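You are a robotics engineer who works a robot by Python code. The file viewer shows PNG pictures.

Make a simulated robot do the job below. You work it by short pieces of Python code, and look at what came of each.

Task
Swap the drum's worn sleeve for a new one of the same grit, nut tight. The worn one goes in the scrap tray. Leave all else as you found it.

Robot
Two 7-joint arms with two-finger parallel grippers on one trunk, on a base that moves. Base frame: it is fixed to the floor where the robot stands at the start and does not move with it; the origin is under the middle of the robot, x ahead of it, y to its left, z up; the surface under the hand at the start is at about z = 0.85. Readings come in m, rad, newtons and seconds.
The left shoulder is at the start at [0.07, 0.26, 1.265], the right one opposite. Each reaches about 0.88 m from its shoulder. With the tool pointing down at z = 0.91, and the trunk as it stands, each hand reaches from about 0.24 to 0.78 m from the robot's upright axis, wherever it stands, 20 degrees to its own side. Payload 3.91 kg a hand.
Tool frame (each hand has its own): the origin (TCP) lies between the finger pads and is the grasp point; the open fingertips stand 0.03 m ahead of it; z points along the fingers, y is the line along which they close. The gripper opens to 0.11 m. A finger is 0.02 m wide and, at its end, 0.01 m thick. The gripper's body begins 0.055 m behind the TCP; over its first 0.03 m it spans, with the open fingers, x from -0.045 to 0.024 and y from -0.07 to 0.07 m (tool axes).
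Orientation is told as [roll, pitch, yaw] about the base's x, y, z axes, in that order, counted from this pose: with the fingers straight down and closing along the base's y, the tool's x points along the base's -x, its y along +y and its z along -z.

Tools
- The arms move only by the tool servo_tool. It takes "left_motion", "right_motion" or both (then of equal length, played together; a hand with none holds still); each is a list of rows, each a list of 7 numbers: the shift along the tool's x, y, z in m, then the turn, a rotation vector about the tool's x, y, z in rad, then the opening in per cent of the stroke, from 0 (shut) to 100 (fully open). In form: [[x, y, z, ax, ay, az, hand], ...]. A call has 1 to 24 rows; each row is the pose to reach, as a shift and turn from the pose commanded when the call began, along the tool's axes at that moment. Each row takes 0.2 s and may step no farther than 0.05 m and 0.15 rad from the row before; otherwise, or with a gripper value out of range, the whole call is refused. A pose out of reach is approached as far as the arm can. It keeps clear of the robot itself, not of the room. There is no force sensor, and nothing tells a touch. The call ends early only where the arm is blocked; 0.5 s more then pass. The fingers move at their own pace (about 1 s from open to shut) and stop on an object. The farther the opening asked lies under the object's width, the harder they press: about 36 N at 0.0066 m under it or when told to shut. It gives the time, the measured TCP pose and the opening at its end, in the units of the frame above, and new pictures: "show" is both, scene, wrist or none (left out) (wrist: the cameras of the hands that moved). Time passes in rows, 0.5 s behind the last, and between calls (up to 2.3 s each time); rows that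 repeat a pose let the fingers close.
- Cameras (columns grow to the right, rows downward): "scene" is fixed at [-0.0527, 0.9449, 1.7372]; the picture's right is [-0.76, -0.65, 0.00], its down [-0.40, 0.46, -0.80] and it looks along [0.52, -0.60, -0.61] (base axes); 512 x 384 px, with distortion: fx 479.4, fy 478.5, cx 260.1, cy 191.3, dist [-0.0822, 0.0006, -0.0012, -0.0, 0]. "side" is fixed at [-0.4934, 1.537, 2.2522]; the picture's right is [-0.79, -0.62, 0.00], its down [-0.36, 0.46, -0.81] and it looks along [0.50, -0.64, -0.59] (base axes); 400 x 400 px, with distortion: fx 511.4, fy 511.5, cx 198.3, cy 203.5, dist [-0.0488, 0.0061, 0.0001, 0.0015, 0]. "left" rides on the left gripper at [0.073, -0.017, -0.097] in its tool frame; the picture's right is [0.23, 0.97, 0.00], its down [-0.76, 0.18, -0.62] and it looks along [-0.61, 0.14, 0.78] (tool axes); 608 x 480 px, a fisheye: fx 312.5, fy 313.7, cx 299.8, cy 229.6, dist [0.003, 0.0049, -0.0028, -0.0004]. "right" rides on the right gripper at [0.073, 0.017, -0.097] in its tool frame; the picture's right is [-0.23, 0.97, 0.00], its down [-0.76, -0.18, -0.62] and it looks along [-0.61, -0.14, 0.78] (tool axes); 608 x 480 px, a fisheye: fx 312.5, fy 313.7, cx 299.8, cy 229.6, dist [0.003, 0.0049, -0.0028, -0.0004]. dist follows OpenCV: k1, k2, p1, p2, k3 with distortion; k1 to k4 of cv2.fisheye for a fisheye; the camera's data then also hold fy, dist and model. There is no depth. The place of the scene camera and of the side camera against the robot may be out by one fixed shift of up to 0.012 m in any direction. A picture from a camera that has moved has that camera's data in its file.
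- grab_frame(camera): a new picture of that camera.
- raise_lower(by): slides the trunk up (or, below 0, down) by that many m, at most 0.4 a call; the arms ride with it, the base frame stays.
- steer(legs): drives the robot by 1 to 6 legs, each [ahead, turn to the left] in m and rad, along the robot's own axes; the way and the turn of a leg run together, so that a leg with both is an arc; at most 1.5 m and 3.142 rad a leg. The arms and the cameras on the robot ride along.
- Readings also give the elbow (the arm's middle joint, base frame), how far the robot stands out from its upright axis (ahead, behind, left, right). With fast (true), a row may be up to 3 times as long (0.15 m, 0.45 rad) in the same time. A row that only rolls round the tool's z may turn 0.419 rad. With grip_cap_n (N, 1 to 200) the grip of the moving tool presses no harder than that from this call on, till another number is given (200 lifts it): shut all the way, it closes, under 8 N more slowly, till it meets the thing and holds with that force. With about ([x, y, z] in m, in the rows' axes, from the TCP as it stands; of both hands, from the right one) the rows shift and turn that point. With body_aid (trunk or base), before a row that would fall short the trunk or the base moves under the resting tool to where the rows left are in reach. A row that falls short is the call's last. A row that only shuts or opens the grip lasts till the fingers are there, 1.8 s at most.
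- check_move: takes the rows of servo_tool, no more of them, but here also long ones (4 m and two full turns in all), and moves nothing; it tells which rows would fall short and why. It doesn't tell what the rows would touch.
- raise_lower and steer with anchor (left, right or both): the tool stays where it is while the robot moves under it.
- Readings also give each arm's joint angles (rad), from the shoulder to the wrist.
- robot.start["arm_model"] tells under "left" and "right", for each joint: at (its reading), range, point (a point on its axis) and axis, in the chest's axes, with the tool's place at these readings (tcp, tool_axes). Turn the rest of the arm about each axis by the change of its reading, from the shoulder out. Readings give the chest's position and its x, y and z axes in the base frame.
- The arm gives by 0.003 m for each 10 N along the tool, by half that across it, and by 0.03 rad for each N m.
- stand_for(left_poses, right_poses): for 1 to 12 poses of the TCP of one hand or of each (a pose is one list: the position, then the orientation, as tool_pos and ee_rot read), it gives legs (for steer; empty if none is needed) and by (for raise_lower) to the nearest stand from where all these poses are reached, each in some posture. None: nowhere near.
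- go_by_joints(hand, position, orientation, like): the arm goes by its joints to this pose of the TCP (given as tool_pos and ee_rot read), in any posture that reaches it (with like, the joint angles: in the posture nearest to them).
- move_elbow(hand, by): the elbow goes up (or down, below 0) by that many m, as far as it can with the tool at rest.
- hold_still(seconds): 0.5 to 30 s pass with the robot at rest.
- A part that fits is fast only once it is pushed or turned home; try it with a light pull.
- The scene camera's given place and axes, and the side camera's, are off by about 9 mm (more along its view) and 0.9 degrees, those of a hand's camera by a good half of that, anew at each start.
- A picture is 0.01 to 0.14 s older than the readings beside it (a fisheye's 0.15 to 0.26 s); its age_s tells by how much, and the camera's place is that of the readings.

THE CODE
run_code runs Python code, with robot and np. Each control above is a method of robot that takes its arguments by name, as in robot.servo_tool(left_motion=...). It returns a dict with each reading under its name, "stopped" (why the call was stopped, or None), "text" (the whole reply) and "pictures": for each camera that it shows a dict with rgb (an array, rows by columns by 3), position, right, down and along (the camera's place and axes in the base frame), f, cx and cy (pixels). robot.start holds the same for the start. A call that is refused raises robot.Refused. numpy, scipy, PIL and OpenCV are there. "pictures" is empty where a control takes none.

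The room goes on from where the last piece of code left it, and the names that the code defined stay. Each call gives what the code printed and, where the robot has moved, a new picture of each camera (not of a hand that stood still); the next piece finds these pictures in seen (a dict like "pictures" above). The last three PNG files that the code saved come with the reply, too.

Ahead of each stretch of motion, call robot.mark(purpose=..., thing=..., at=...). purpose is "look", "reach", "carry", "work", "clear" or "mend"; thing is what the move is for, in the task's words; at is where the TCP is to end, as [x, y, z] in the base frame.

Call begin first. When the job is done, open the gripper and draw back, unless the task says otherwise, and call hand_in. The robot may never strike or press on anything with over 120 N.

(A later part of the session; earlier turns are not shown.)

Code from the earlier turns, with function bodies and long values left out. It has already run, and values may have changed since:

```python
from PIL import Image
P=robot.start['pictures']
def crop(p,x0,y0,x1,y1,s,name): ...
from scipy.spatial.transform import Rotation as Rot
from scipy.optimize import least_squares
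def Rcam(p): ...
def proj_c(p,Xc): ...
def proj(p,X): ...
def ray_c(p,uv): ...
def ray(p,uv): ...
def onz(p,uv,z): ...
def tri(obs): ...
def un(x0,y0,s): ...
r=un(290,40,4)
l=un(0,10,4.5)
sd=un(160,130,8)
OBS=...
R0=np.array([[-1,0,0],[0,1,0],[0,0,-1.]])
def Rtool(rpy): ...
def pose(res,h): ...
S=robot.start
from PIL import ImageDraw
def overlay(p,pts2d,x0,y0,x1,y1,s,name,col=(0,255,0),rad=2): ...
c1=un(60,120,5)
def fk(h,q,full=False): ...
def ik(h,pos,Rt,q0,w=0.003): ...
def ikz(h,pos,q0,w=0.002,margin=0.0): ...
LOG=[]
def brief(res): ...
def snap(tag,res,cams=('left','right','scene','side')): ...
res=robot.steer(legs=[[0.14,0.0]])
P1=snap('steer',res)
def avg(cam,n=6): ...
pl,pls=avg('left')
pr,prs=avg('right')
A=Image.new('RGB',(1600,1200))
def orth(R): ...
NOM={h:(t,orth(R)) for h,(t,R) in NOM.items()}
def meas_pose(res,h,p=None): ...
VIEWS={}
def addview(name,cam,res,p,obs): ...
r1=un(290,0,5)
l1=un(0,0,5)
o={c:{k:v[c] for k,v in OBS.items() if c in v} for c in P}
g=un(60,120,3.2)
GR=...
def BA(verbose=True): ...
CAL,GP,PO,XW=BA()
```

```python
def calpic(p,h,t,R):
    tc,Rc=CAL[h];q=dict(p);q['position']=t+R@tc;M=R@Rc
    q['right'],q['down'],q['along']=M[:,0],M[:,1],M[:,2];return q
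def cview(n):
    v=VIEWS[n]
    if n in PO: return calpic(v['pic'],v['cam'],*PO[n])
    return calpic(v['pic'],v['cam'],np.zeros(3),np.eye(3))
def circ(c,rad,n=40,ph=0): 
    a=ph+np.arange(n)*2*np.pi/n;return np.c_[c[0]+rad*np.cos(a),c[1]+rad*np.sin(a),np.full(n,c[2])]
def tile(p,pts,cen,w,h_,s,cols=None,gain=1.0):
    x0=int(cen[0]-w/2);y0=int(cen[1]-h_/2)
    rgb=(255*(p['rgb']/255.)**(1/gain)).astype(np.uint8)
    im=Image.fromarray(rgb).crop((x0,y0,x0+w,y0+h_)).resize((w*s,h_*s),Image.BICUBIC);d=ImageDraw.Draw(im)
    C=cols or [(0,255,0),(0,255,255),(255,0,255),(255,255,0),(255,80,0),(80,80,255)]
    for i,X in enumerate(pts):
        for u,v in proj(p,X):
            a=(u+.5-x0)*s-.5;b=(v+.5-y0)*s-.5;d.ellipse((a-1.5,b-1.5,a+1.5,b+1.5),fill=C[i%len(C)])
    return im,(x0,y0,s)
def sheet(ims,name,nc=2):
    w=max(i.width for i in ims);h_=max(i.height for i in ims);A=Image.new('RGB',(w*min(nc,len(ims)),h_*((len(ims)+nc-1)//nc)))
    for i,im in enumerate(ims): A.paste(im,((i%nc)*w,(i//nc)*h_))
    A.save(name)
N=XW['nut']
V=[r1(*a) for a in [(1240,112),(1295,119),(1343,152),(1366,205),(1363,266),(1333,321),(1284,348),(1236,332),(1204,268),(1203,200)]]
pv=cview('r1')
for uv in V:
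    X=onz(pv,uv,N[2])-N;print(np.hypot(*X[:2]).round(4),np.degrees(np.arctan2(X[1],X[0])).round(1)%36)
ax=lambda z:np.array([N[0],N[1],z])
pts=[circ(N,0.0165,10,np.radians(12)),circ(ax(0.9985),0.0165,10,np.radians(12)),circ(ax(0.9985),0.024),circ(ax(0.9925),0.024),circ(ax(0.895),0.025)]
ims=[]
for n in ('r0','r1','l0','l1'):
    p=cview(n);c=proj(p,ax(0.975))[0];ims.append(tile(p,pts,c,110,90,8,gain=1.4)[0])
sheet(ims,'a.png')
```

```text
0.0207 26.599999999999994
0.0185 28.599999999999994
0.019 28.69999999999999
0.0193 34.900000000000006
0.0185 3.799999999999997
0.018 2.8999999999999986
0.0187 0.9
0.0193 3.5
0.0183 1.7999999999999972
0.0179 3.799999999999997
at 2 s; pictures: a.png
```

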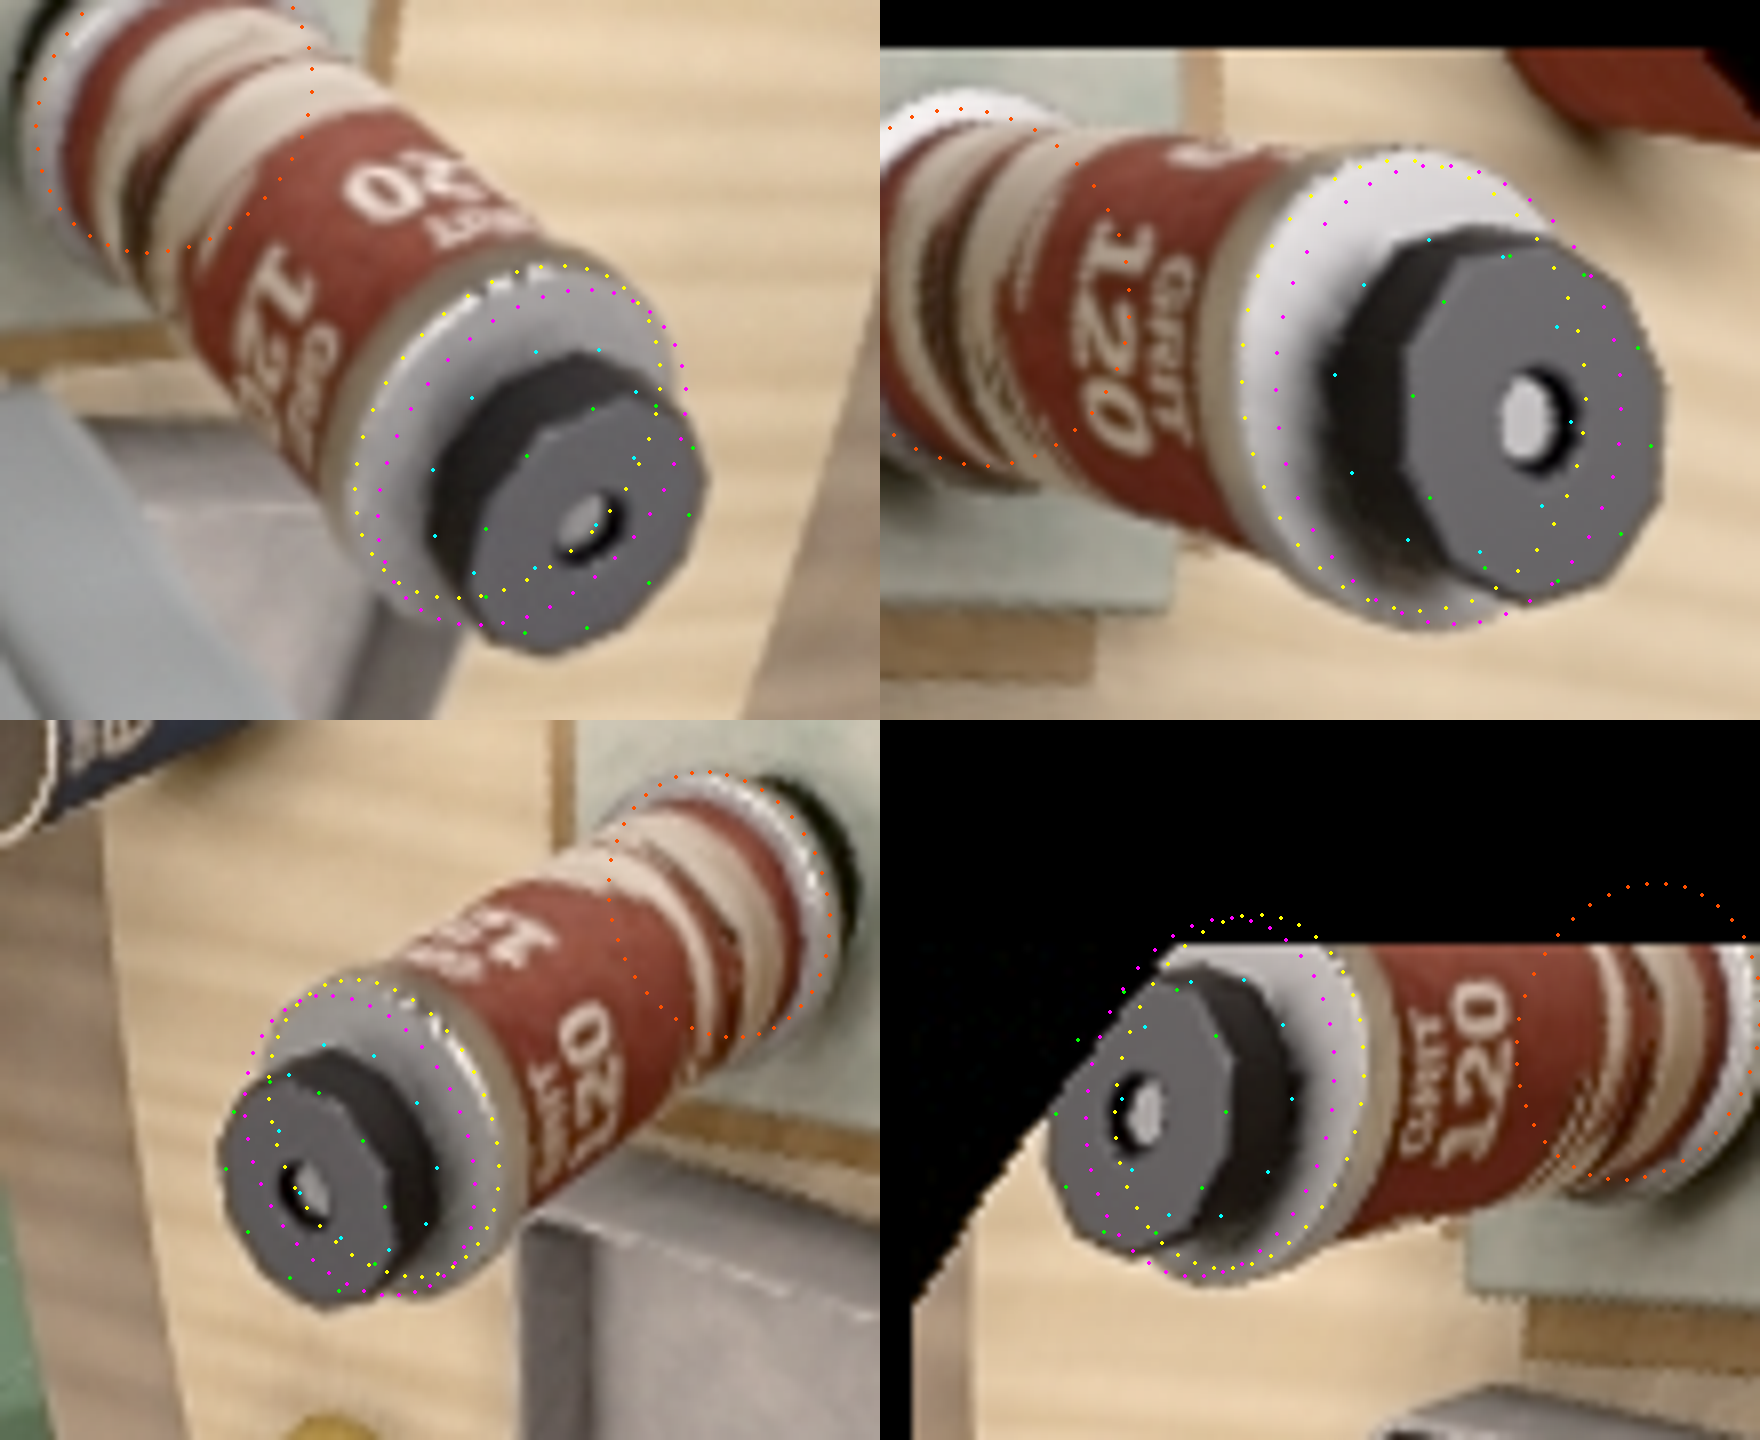

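```python
CMD={}
for h,n in (('left','l1'),('right','r1')):
    t,R=PO[n];CMD[h]=dict(t=t.copy(),R=R.copy(),yaw=Rot.from_matrix(R@R0.T).as_euler('xyz')[2],g=100.)
print(CMD)
Rz=lambda a:Rot.from_rotvec([0,0,a]).as_matrix()
def ease(n,k=0.2):
    u=(np.arange(n)+.5)/n;v=np.minimum(1,np.minimum(u,1-u)/k*0.75+0.25) if k>0 else np.ones(n)
    return np.cumsum(v)/v.sum()
def bez(pts,u):
    pts=[np.array(p,float) for p in pts]
    while len(pts)>1: pts=[a*(1-u)+b*u for a,b in zip(pts[:-1],pts[1:])]
    return pts[0]
def seg(h,ctrl,yaw=None,g=None,n=10,k=0.2,frm=None):
    """list of (pos,yaw,grip) along a Bezier curve from the commanded pose (or frm)"""
    c=CMD[h];p0,y0,g0=frm if frm is not None else (c['t'],c['yaw'],c['g'])
    yaw=y0 if yaw is None else yaw;g=g0 if g is None else g
    us=np.linspace(0,1,200);C=np.array([bez([p0]+list(ctrl),u) for u in us]);L=np.r_[0,np.cumsum(np.linalg.norm(np.diff(C,axis=0),axis=1))]
    out=[]
    for e in ease(n,k):
        p=np.array([np.interp(e*L[-1],L,C[:,i]) for i in range(3)]) if L[-1]>1e-9 else np.array(p0)
        out.append((p,y0+(yaw-y0)*e,g))
    return out
def rows(h,way,level=True):
    c=CMD[h];out=[];tilt=Rot.from_matrix(c['R']@(Rz(c['yaw'])@R0).T).as_rotvec();n=len(way)
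    for i,(p,y,g) in enumerate(way):
        Rn=Rot.from_rotvec(tilt*((1-(i+1)/n) if level else 1)).as_matrix()@Rz(y)@R0
        rv=Rot.from_matrix(c['R'].T@Rn).as_rotvec()
        out.append([*map(float,c['R'].T@(p-c['t'])),*map(float,rv),float(g)])
    return out,dict(t=np.array(way[-1][0],float),R=Rn,yaw=way[-1][1],g=way[-1][2])
def check(**ways):
    return robot.check_move(**{h+'_motion':rows(h,w)[0] for h,w in ways.items()})['text']
def go(level=True,opts={},**ways):
    global res
    rr={h:rows(h,w,level) for h,w in ways.items()}
    res=robot.servo_tool(**{h+'_motion':v[0] for h,v in rr.items()},**opts)
    for h in rr:
        CMD[h]=rr[h][1];t,R,_=meas_pose(res,h)
        print(h,'cmd',CMD[h]['t'],round(CMD[h]['yaw'],3),'meas-cmd mm',((t-CMD[h]['t'])*1e3).round(1),'rot',Rot.from_matrix(R@CMD[h]['R'].T).as_rotvec(),'gap',res[h+'_finger_gap'],'q',res[h+'_joint angles'])
    print('t',res['time'],'stopped',res['stopped'],'chest',res['chest position'])
    if res['stopped']: print(res['text'])
    return res
print('card corner',tri([(cview('l1'),(245,185)),(cview('s0'),c1(823,40)),(cview('d0'),sd(78,288))]))
wl=seg('left',[[0.65,0.16,1.175],[0.642,-0.03,1.17],[0.641,-0.04,1.125]],yaw=-2.9,g=55,n=23,k=0.12)
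wr=seg('right',[[0.58,-0.29,1.12]],yaw=0.2,n=10);wr+=[wr[-1]]*13
print(check(left=wl,right=wr))
```

```text
{'left': {'t': array([0.7018, 0.2194, 1.1713]), 'R': array([[-1.    ,  0.0032,  0.001 ],
       [ 0.0032,  1.    ,  0.0006],
       [-0.001 ,  0.0006, -1.    ]]), 'yaw': np.float64(-0.0031723374182835106), 'g': 100.0}, 'right': {'t': array([ 0.6815, -0.2738,  1.1249]), 'R': array([[-1.    ,  0.0037,  0.0003],
       [ 0.0037,  1.    ,  0.    ],
       [-0.0003,  0.    , -1.    ]]), 'yaw': np.float64(-0.003654981561206907), 'g': 100.0}}
card corner (array([0.7278, 0.1854, 1.1131]), [array([ 0. , -0.1]), array([0.1, 0.1]), array([-0.1, -0.1])])
every row is in reach
at 2 s; pictures: scene, side
```

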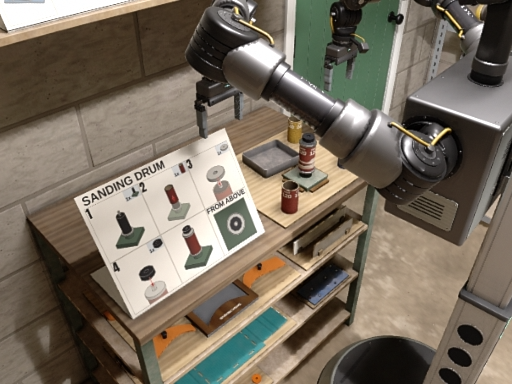

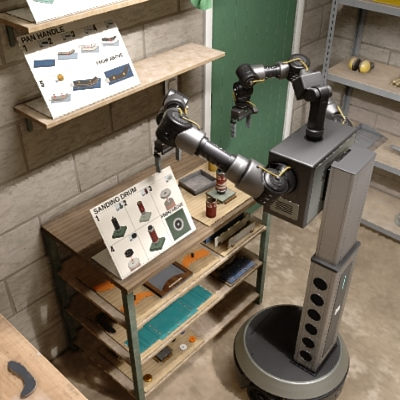

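```python
robot.mark(purpose='reach',thing='nut',at=[0.639,-0.069,1.028])
go(left=wl,right=wr)
def snap(tag,cams=('left','right'),n=5):
    pics={c:avg(c,n)[0] for c in cams};LOG.append((tag,res,pics));return pics
def cur(pics,h):
    t,R,_=meas_pose(res,h,pics[h]);return calpic(pics[h],h,t,R)
P2=snap('app1')
for h,nm in (('left','a.png'),('right','b.png')):
    p=cur(P2,h);tile(p,[np.array(list(XW.values()))],(304,180),608,360,3)[0].save(nm)
    print(h,{k:proj(p,X)[0].round(1).tolist() for k,X in XW.items()})
```

```text
left cmd [ 0.641 -0.04   1.125] -2.9 meas-cmd mm [ 1.5 -0.1  0.1] rot [0.0016 0.0039 0.0027] gap 0.0609 q [2.229, -0.19, -2.183, 1.522, -0.841, 0.682, 0.442]
right cmd [ 0.58 -0.29  1.12] 0.2 meas-cmd mm [ 0.4 -0.3 -0.4] rot [ 0.0043  0.0026 -0.0005] gap 0.1097 q [2.197, 0.733, -2.04, 2.161, -1.29, 0.363, 2.738]
t 7.0 stopped None chest [0.1384, -0.0001, 1.2658]
left {'b_fl': [279.9, -158.2], 'b_fr': [549.6, 49.7], 'b_nl': [138.1, 95.0], 'b_nr': [399.0, 227.1], 'blue': [418.5, 212.3], 'c_f_l': [325.6, 33.0], 'c_f_r': [384.5, 71.5], 'c_l_f': [297.9, 39.0], 'c_l_n': [262.4, 97.8], 'c_n_l': [269.9, 121.1], 'c_n_r': [326.7, 152.1], 'c_r_f': [387.9, 97.1], 'c_r_n': [350.1, 147.4], 'card': [177.8, -80.6], 'nut': [341.3, 144.9], 'red': [168.8, 102.8], 'yel': [538.9, 68.0]}
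right {'b_fl': [508.9, 272.3], 'b_fr': [297.1, 271.1], 'b_nl': [587.6, 97.9], 'b_nr': [312.4, 30.2], 'blue': [375.4, 114.7], 'c_f_l': [477.6, 184.1], 'c_f_r': [429.0, 179.3], 'c_l_f': [494.3, 172.5], 'c_l_n': [511.8, 120.5], 'c_n_l': [503.9, 102.3], 'c_n_r': [451.2, 89.9], 'c_r_f': [418.1, 162.4], 'c_r_n': [431.8, 103.6], 'card': [556.0, 216.1], 'nut': [530.3, 204.2], 'red': [591.9, 139.4], 'yel': [344.1, 281.5]}
at 7 s; pictures: scene, right, left, side, a.png, b.png
```

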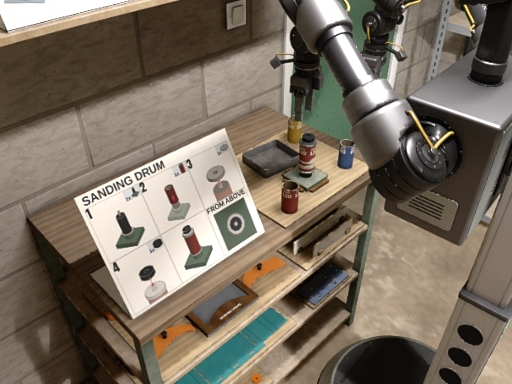

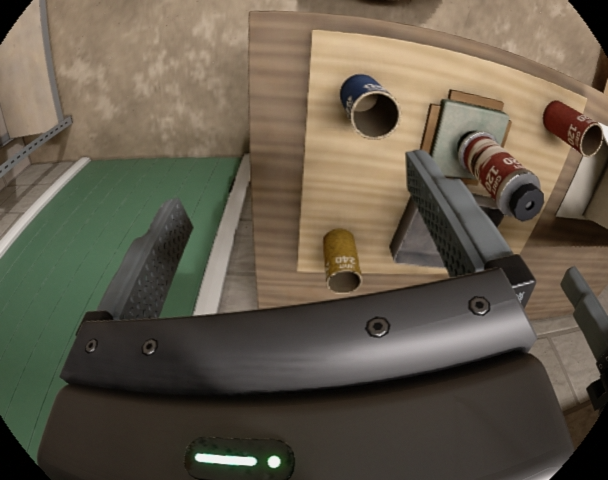

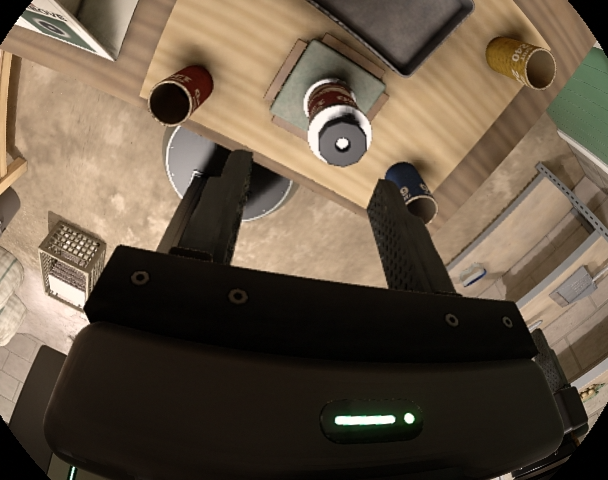

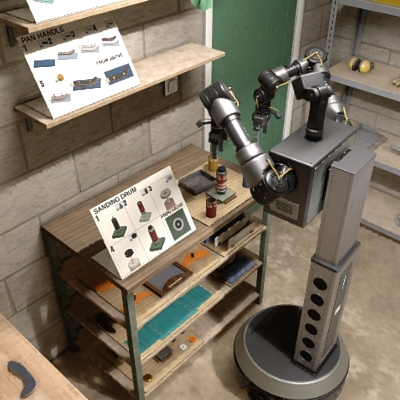

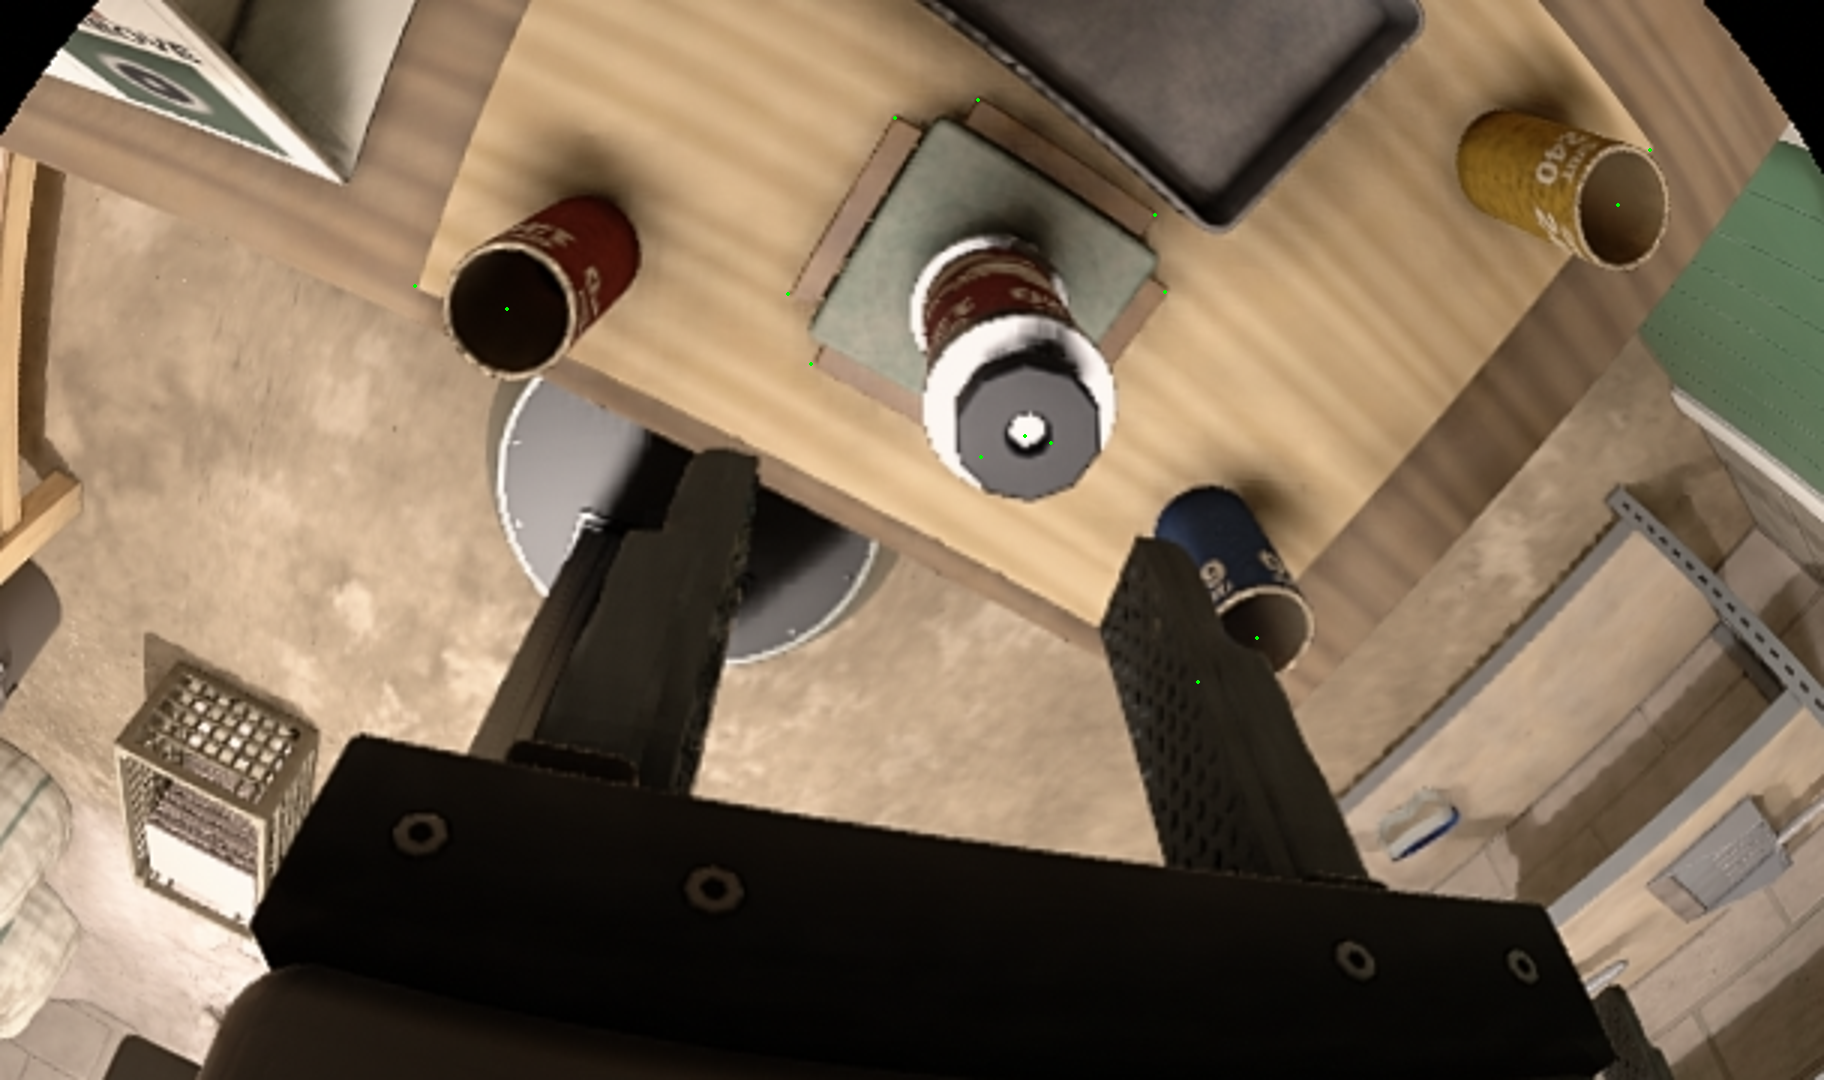

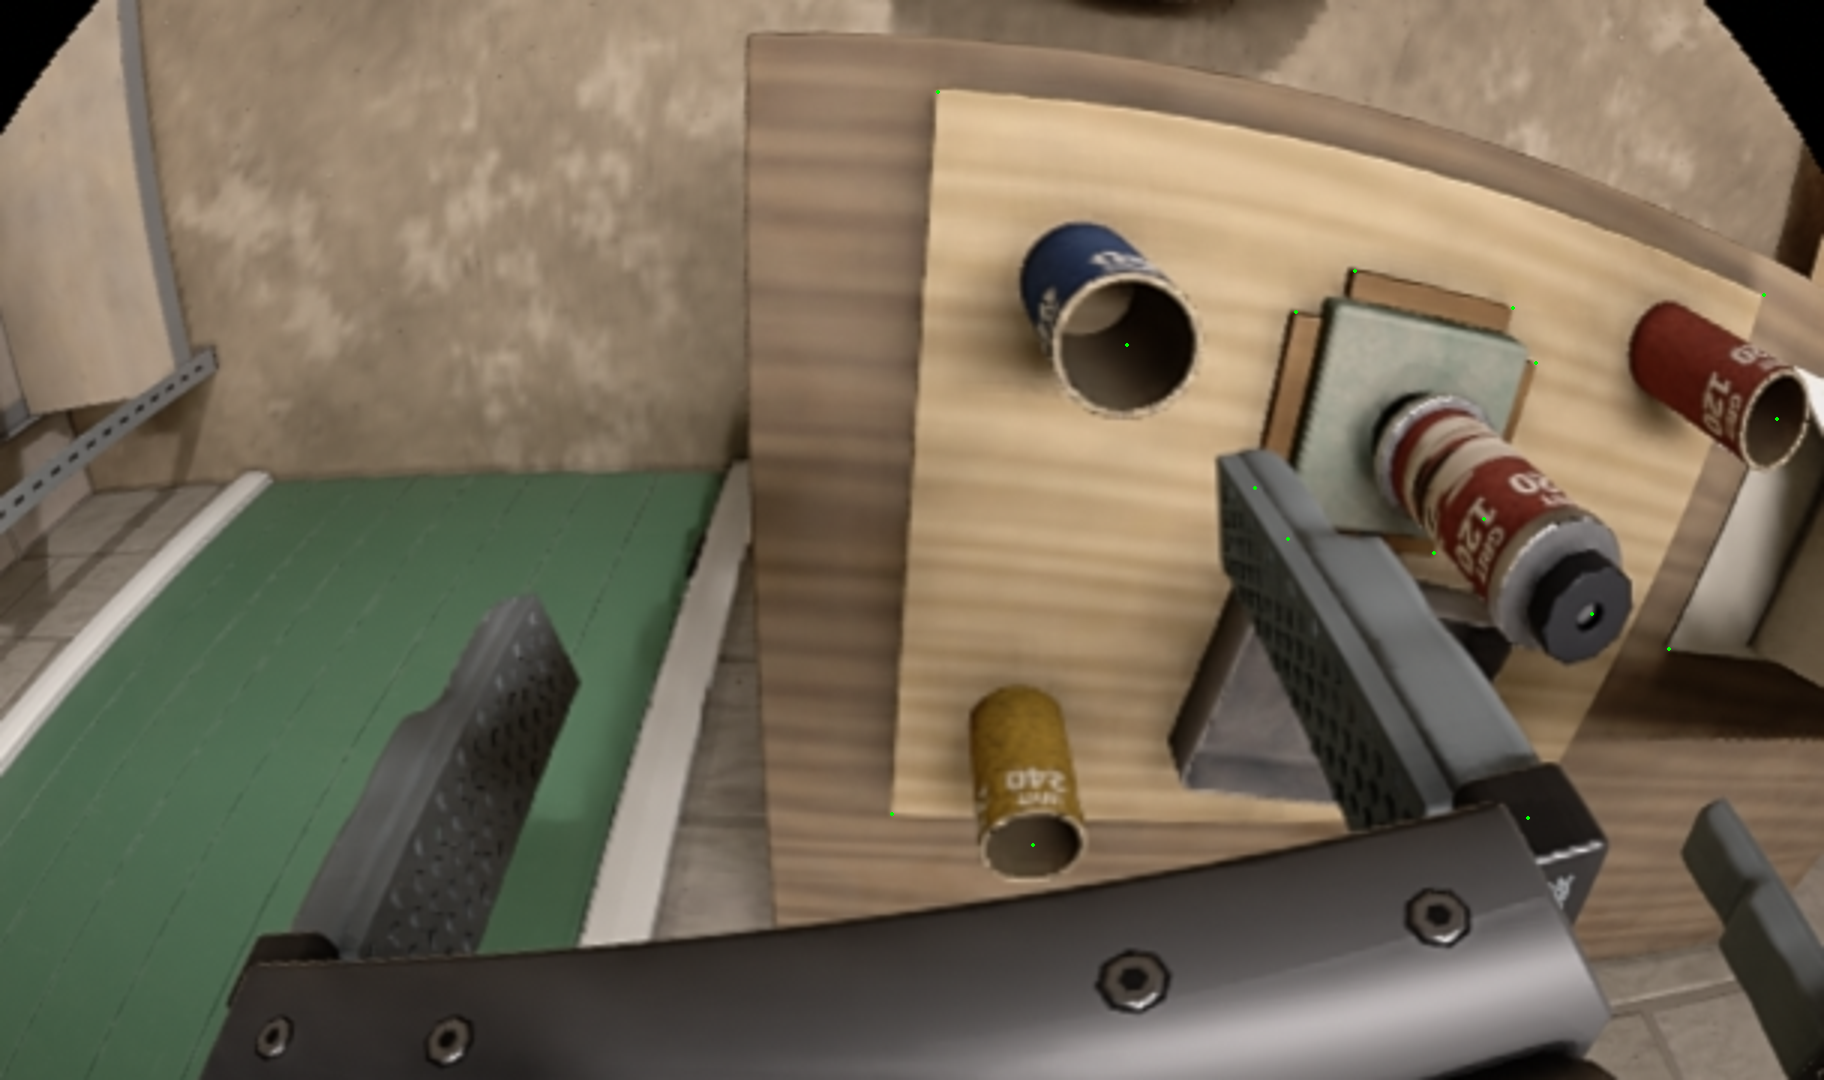

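```python
RES2=res
p=cur(P2,'left')
ims=[tile(p,[],(342,136),80,80,10,gain=1.3)[0],tile(p,[],(170,103),80,80,10,gain=1.3)[0]]
sheet(ims,'a.png')
crop(p,250,20,400,170,8,'b.png')
```

```text
at 7 s; pictures: a.png, b.png
```

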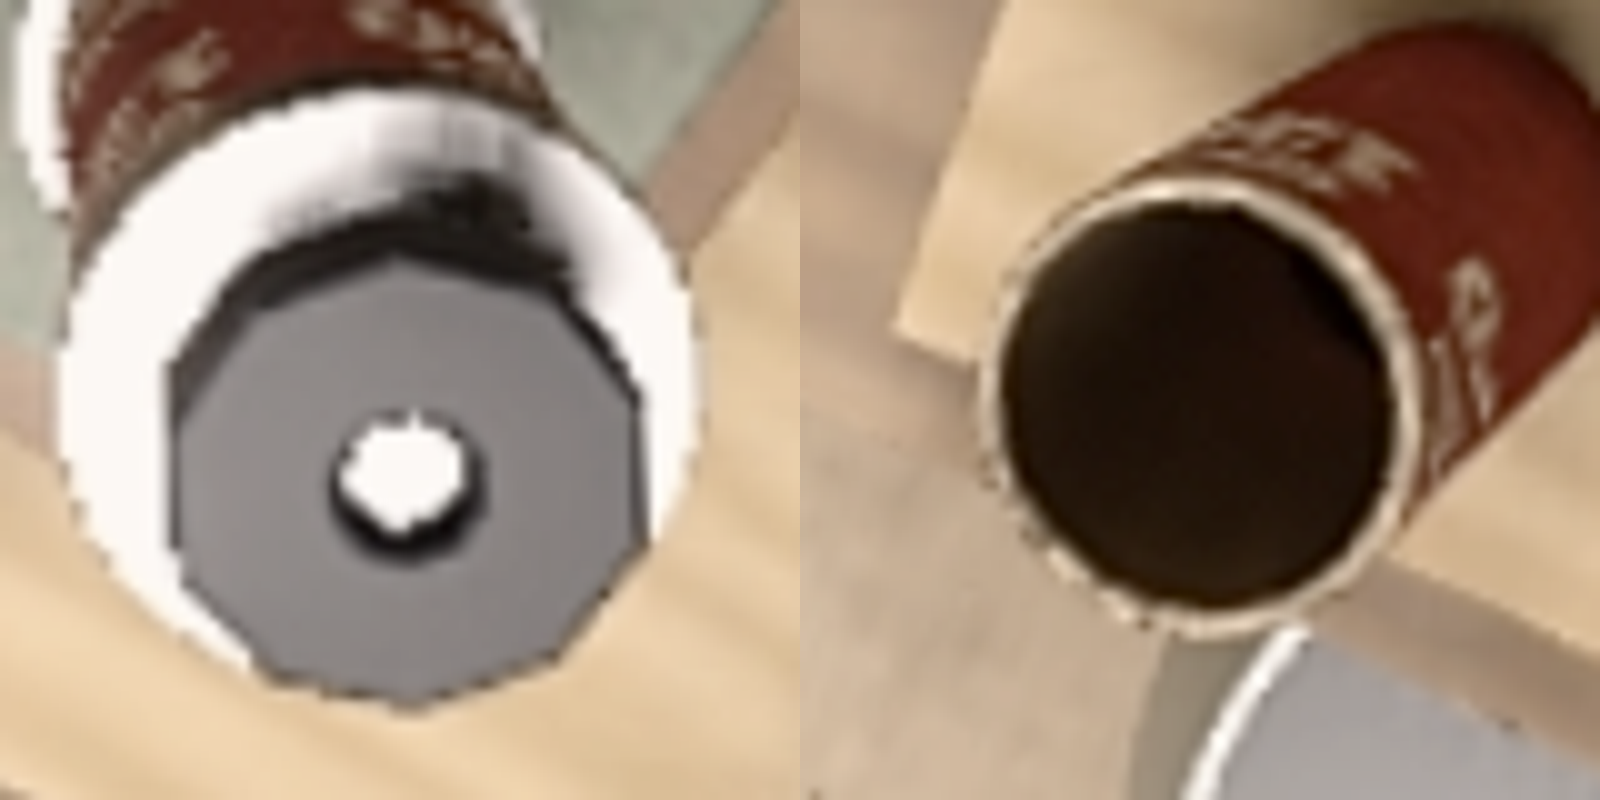

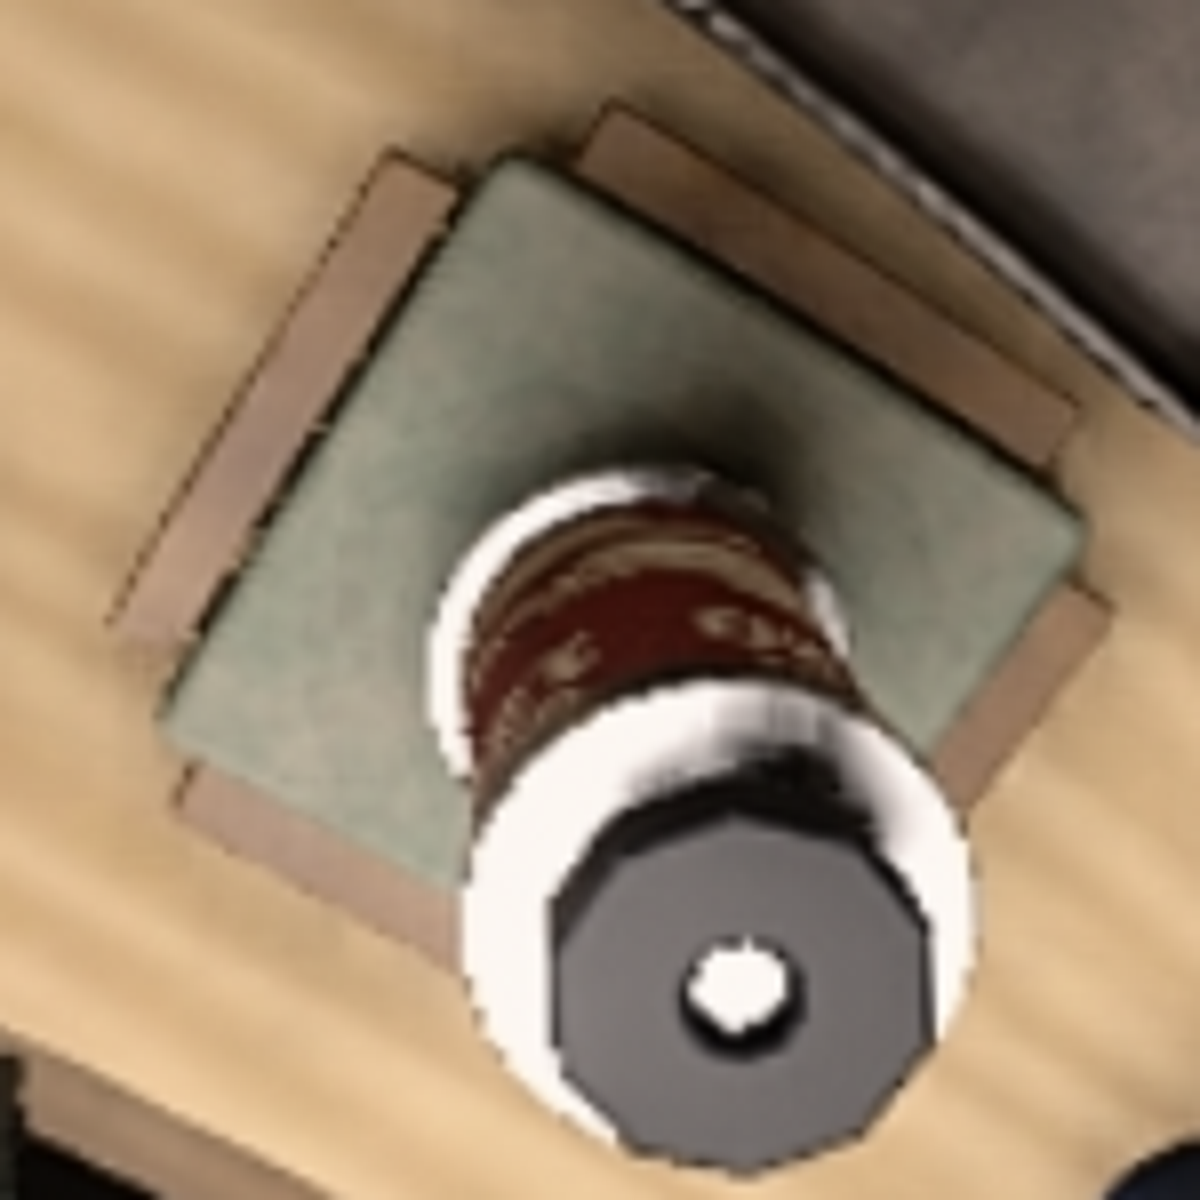

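```python
a=un(302,96,10);b=un(250,20,8);c3=un(0,0,3)
addview('l2','left',RES2,P2['left'],dict(nut=a(409,487),red=un(130,63,10)(402,405),b_nl=un(130,63,10)(93,332),c_f_l=b(612,102),c_f_r=b(1082,410),c_l_f=b(392,150),c_l_n=b(106,628),c_n_l=b(173,802),c_r_f=b(1117,607),yel=c3(1622,205)))
addview('r2','right',RES2,P2['right'],dict(nut=c3(1589,612),red=c3(1775,419),blue=c3(1127,345),yel=c3(1032,845),b_nr=c3(937,90),b_fr=c3(893,813),b_nl=c3(1764,294),c_n_r=c3(1353,271),c_n_l=c3(1512,309),c_r_n=c3(1295,313)))
CAL,GP,PO,XW=BA()
N=XW['nut'];pv=cview('l2');E=[]
for uv in [(400,255),(548,290),(632,400),(648,545),(558,658),(412,712),(268,680),(182,560),(180,425),(255,310)]:
    X=onz(pv,a(*uv),N[2])-N;E.append(X);print(np.hypot(*X[:2]).round(4),np.degrees(np.arctan2(X[1],X[0])).round(1)%36)
E=np.array(E);print(E.mean(0),np.degrees(np.angle(np.exp(10j*np.arctan2(E[:,1],E[:,0])).mean()))/10)
```

```text
r0 {'c_r_n': (0.0, 0.8)} rms 0.27
l0 {} rms 0.3
s0 {'b_nr': (-0.0, -0.7), 'b_nl': (-0.1, -1.0)} rms 0.37
d0 {} rms 0.1
r1 {} rms 0.23
l1 {} rms 0.26
l2 {} rms 0.23
r2 {} rms 0.16
right grip [[0.6, -0.0], [-0.3, 0.4], [0.1, 0.0], [-0.0, -0.8], [-0.0, -0.2], [-0.1, -0.2], [0.1, 0.1], [-0.1, 0.2]]
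left grip [[0.8, 0.3], [-0.4, 1.4], [0.5, -0.8], [-0.0, -0.3], [-0.1, 0.0], [0.1, -0.2], [-0.1, -0.0], [-0.0, 0.2]]
left [-0.0012 -0.0068 -0.0043 -0.0019  0.0008  0.0077] +- [0.0005 0.0003 0.001  0.0016 0.0016 0.0012]
right [ 0.0001  0.0046  0.0024  0.0001  0.0024 -0.0099] +- [0.0005 0.0003 0.001  0.0018 0.0016 0.0012]
scene [ 0.0059 -0.0034 -0.0044 -0.003   0.0007 -0.0107] +- [0.0068 0.005  0.0069 0.0044 0.0044 0.0051]
side [-0.0003  0.0011 -0.0006 -0.0063 -0.0021 -0.0013] +- [0.007  0.0071 0.0071 0.0032 0.0032 0.0098]
grip [ 0.0095 -0.      0.03    0.0551  0.0224  0.0251  0.0457 -0.0624]
b_fl [0.9032 0.1226 0.8568] [0.0011 0.0009 0.0016]
b_fr [ 0.8735 -0.2962  0.8567] [0.0012 0.0008 0.0015]
b_nl [0.5446 0.1476 0.8566] [0.0007 0.0006 0.0015]
b_nr [ 0.5167 -0.2712  0.8565] [0.0006 0.0006 0.0015]
blue [ 0.5891 -0.2172  0.9414] [0.0008 0.0006 0.002 ]
c_f_l [ 0.7043 -0.0334  0.8634] [0.0006 0.0005 0.0014]
c_f_r [ 0.6991 -0.1138  0.8634] [0.0007 0.0006 0.0014]
c_l_f [ 0.6841 -0.01    0.8632] [0.0006 0.0005 0.0014]
c_l_n [ 0.6031 -0.0042  0.8633] [0.0006 0.0006 0.0014]
c_n_l [ 0.581  -0.0244  0.8628] [0.0006 0.0005 0.0014]
c_n_r [ 0.5751 -0.1061  0.8633] [0.0006 0.0005 0.0014]
c_r_f [ 0.6754 -0.1347  0.8631] [0.0008 0.0006 0.0014]
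c_r_n [ 0.5954 -0.1291  0.8632] [0.0007 0.0005 0.0014]
card [0.7686 0.1814 0.8524] [0.0022 0.004  0.0037]
nut [ 0.639  -0.0694  1.0111] [0.0005 0.0004 0.0012]
red [0.5851 0.0799 0.9402] [0.0006 0.0005 0.0013]
yel [ 0.81   -0.2323  0.9393] [0.0009 0.0006 0.0014]
0.0185 32.2
0.0186 32.9
0.018 34.0
0.0191 32.400000000000006
0.0188 33.0
0.0189 31.5
0.019 31.80000000000001
0.0178 29.19999999999999
0.0178 29.299999999999997
0.0184 31.599999999999994
[ 0.0002 -0.      0.    ] -4.2110870292440294
at 7 s; pictures: none, as the robot has not moved
```

```python
YG=np.radians(-328.2)
wl=seg('left',[[0.6385,-0.0694,1.10],[0.6385,-0.0694,1.08],[0.6385,-0.0694,1.031]],yaw=YG,g=52,n=22,k=0.12)
print(check(left=wl))
go(left=wl)
P3=snap('at_nut');RES3=res
ax=lambda z:np.array([N[0],N[1],z])
pts=[circ(N,0.0186,10,np.radians(-4.2)),circ(ax(0.997),0.0186,10,np.radians(-4.2)),circ(ax(0.996),0.026),circ(ax(0.988),0.026)]
t,R,_=meas_pose(res,'left',P3['left']);gp=res['left_finger_gap']/2
pts.append(t+np.array([[x,y,0.03] for x in(-.0095,.0095) for y in(-gp,gp)])@R.T)
p=cur(P3,'left');tile(p,pts,proj(p,ax(1.0))[0],220,170,7,gain=1.3)[0].save('a.png')
p=cur(P3,'right');tile(p,pts,proj(p,ax(1.0))[0],130,120,9,gain=1.3)[0].save('b.png')
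```

```text
every row is in reach
left cmd [ 0.6385 -0.0694  1.031 ] -5.728 meas-cmd mm [ 0.5  0.5 -0.6] rot [ 0.0009 -0.0005 -0.0005] gap 0.0567 q [1.981, -0.257, -2.129, 1.428, -0.958, 0.482, -2.433]
t 11.8 stopped None chest [0.1385, -0.0, 1.2659]
at 12 s; pictures: scene, left, side, a.png, b.png
```

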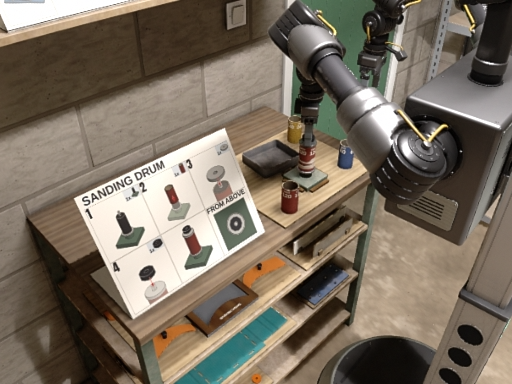

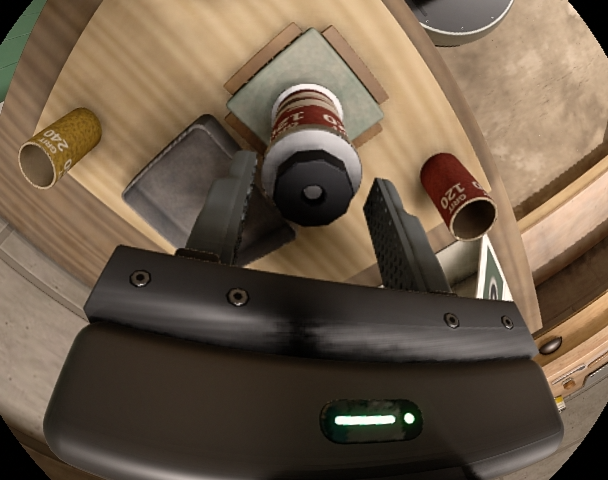

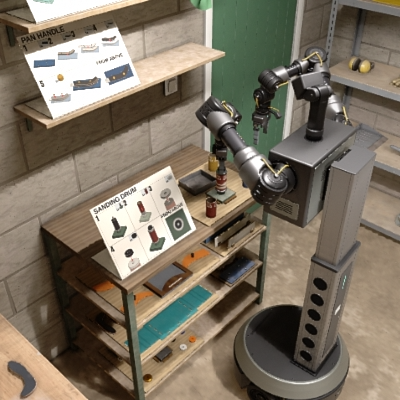

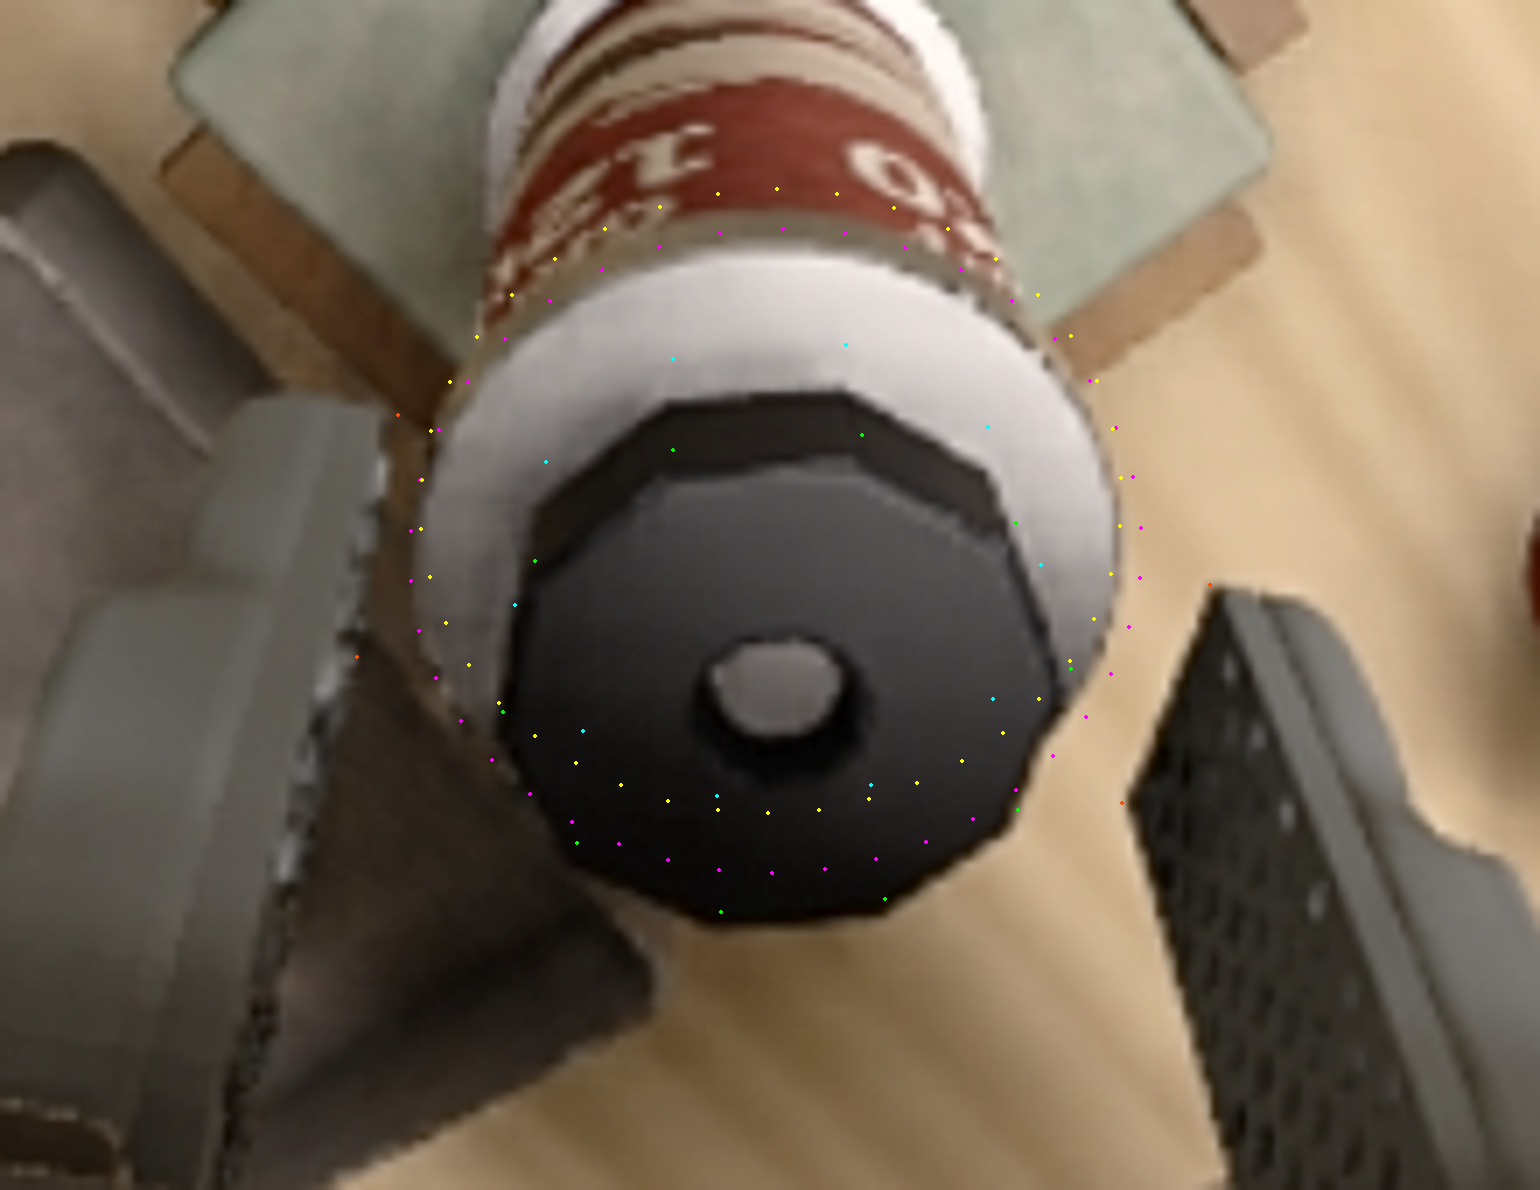

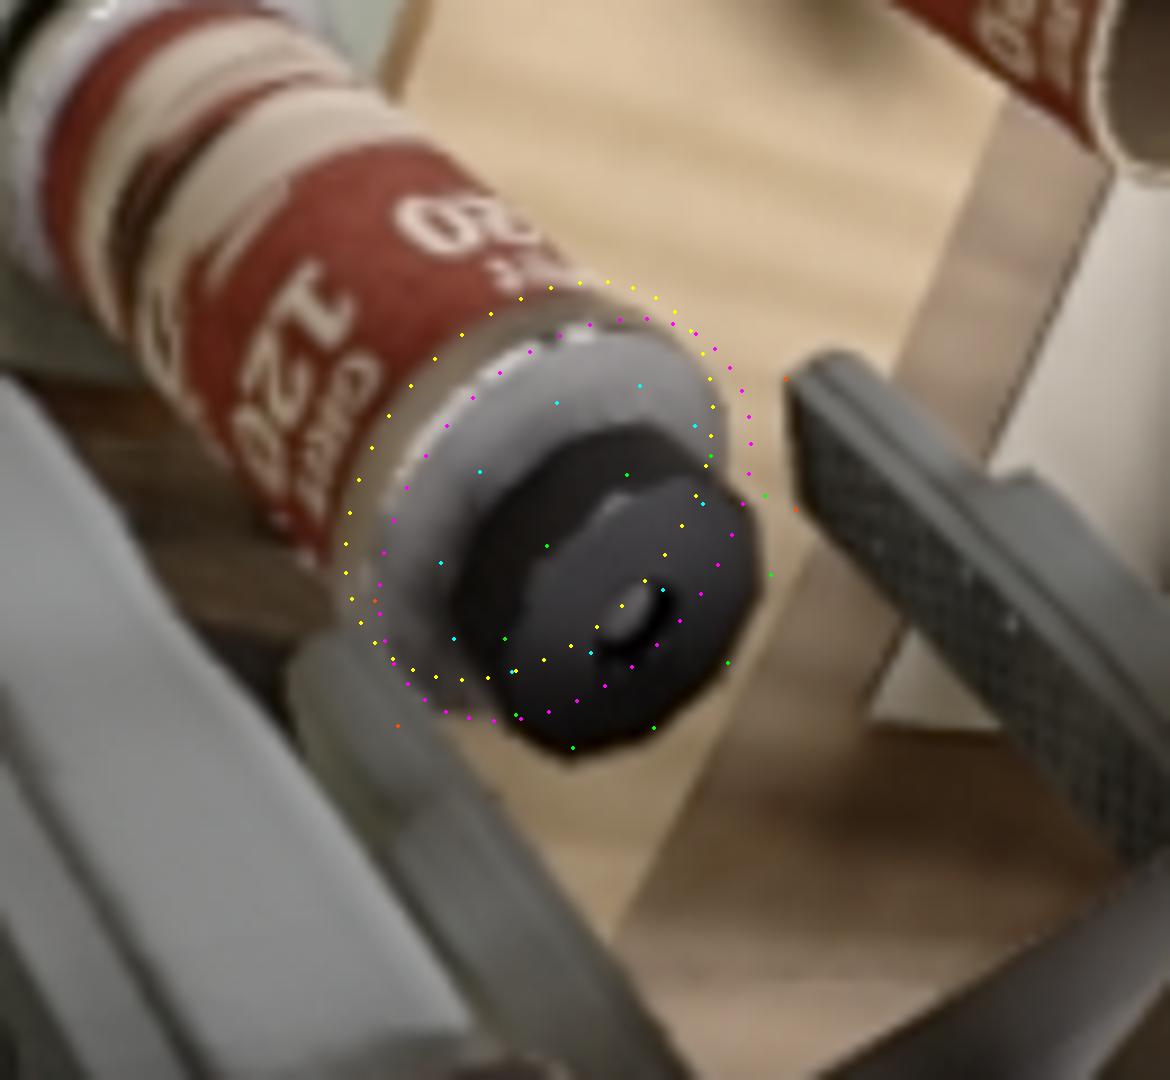

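```python
ims=[]
for pics in (P2,P3):
    ims.append(Image.fromarray(pics['right']['rgb']).crop((470,140,570,240)).resize((800,800),Image.BICUBIC))
sheet(ims,'a.png')
print(meas_pose(RES2,'right',P2['right'])[2],meas_pose(RES3,'right',P3['right'])[2])
print(meas_pose(RES3,'left',P3['left'])[2])
p=cur(P3,'left');c=proj(p,ax(1.0))[0];x0,y0=int(c[0]-110),int(c[1]-85);u3=un(x0,y0,7)
VT=[u3(*v) for v in [(662,480),(852,456),(1003,540),(1062,690),(1012,828),(887,913),(718,925),(572,858),(497,728),(527,590)]]
VB=[u3(*v) for v in [(667,402),(845,388),(987,470),(534,512)]]
def intool(h,pic): return calpic(pic,h,np.zeros(3),np.eye(3))
pt=intool('left',P3['left'])
def deca(x,idx,z): a_=x[3]+x[5]*np.array(idx)*np.pi/5;return np.c_[x[0]+x[4]*np.cos(a_),x[1]+x[4]*np.sin(a_),np.full(len(idx),z)]
for rad in (0.0183,0.0186,0.0189):
    f=lambda y:np.r_[(proj(pt,deca([*y[:4],rad,1],range(10),y[2]))-VT).ravel(),(proj(pt,deca([*y[:4],rad,1],[0,1,2,9],y[4]))-VB).ravel()]
    o=least_squares(f,[0,0,0.02,-0.6,0.03]);print(rad,o.x,o.fun.std())
crop(P3['left'],200,10,420,160,6,'b.png')
```

```text
[[ 0.5807 -0.2904  1.1199]
 [ 0.5798 -0.2902  1.1191]
 [ 0.5795 -0.2904  1.1201]] [[ 0.581  -0.2907  1.1199]
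 [ 0.5799 -0.2901  1.1191]
 [ 0.5798 -0.2907  1.1202]]
[[ 0.6389 -0.0688  1.03  ]
 [ 0.6391 -0.069   1.0311]
 [ 0.6401 -0.0689  1.0312]]
0.0183 [ 0.     -0.0007  0.0179 -0.6391  0.028 ] 0.4595050900980135
0.0186 [-0.0011 -0.0003  0.0198 -0.6391  0.0301] 0.45950509010551077
0.0189 [-0.0023  0.0001  0.0218 -0.6391  0.0322] 0.45950509006786167
at 12 s; pictures: a.png, b.png
```

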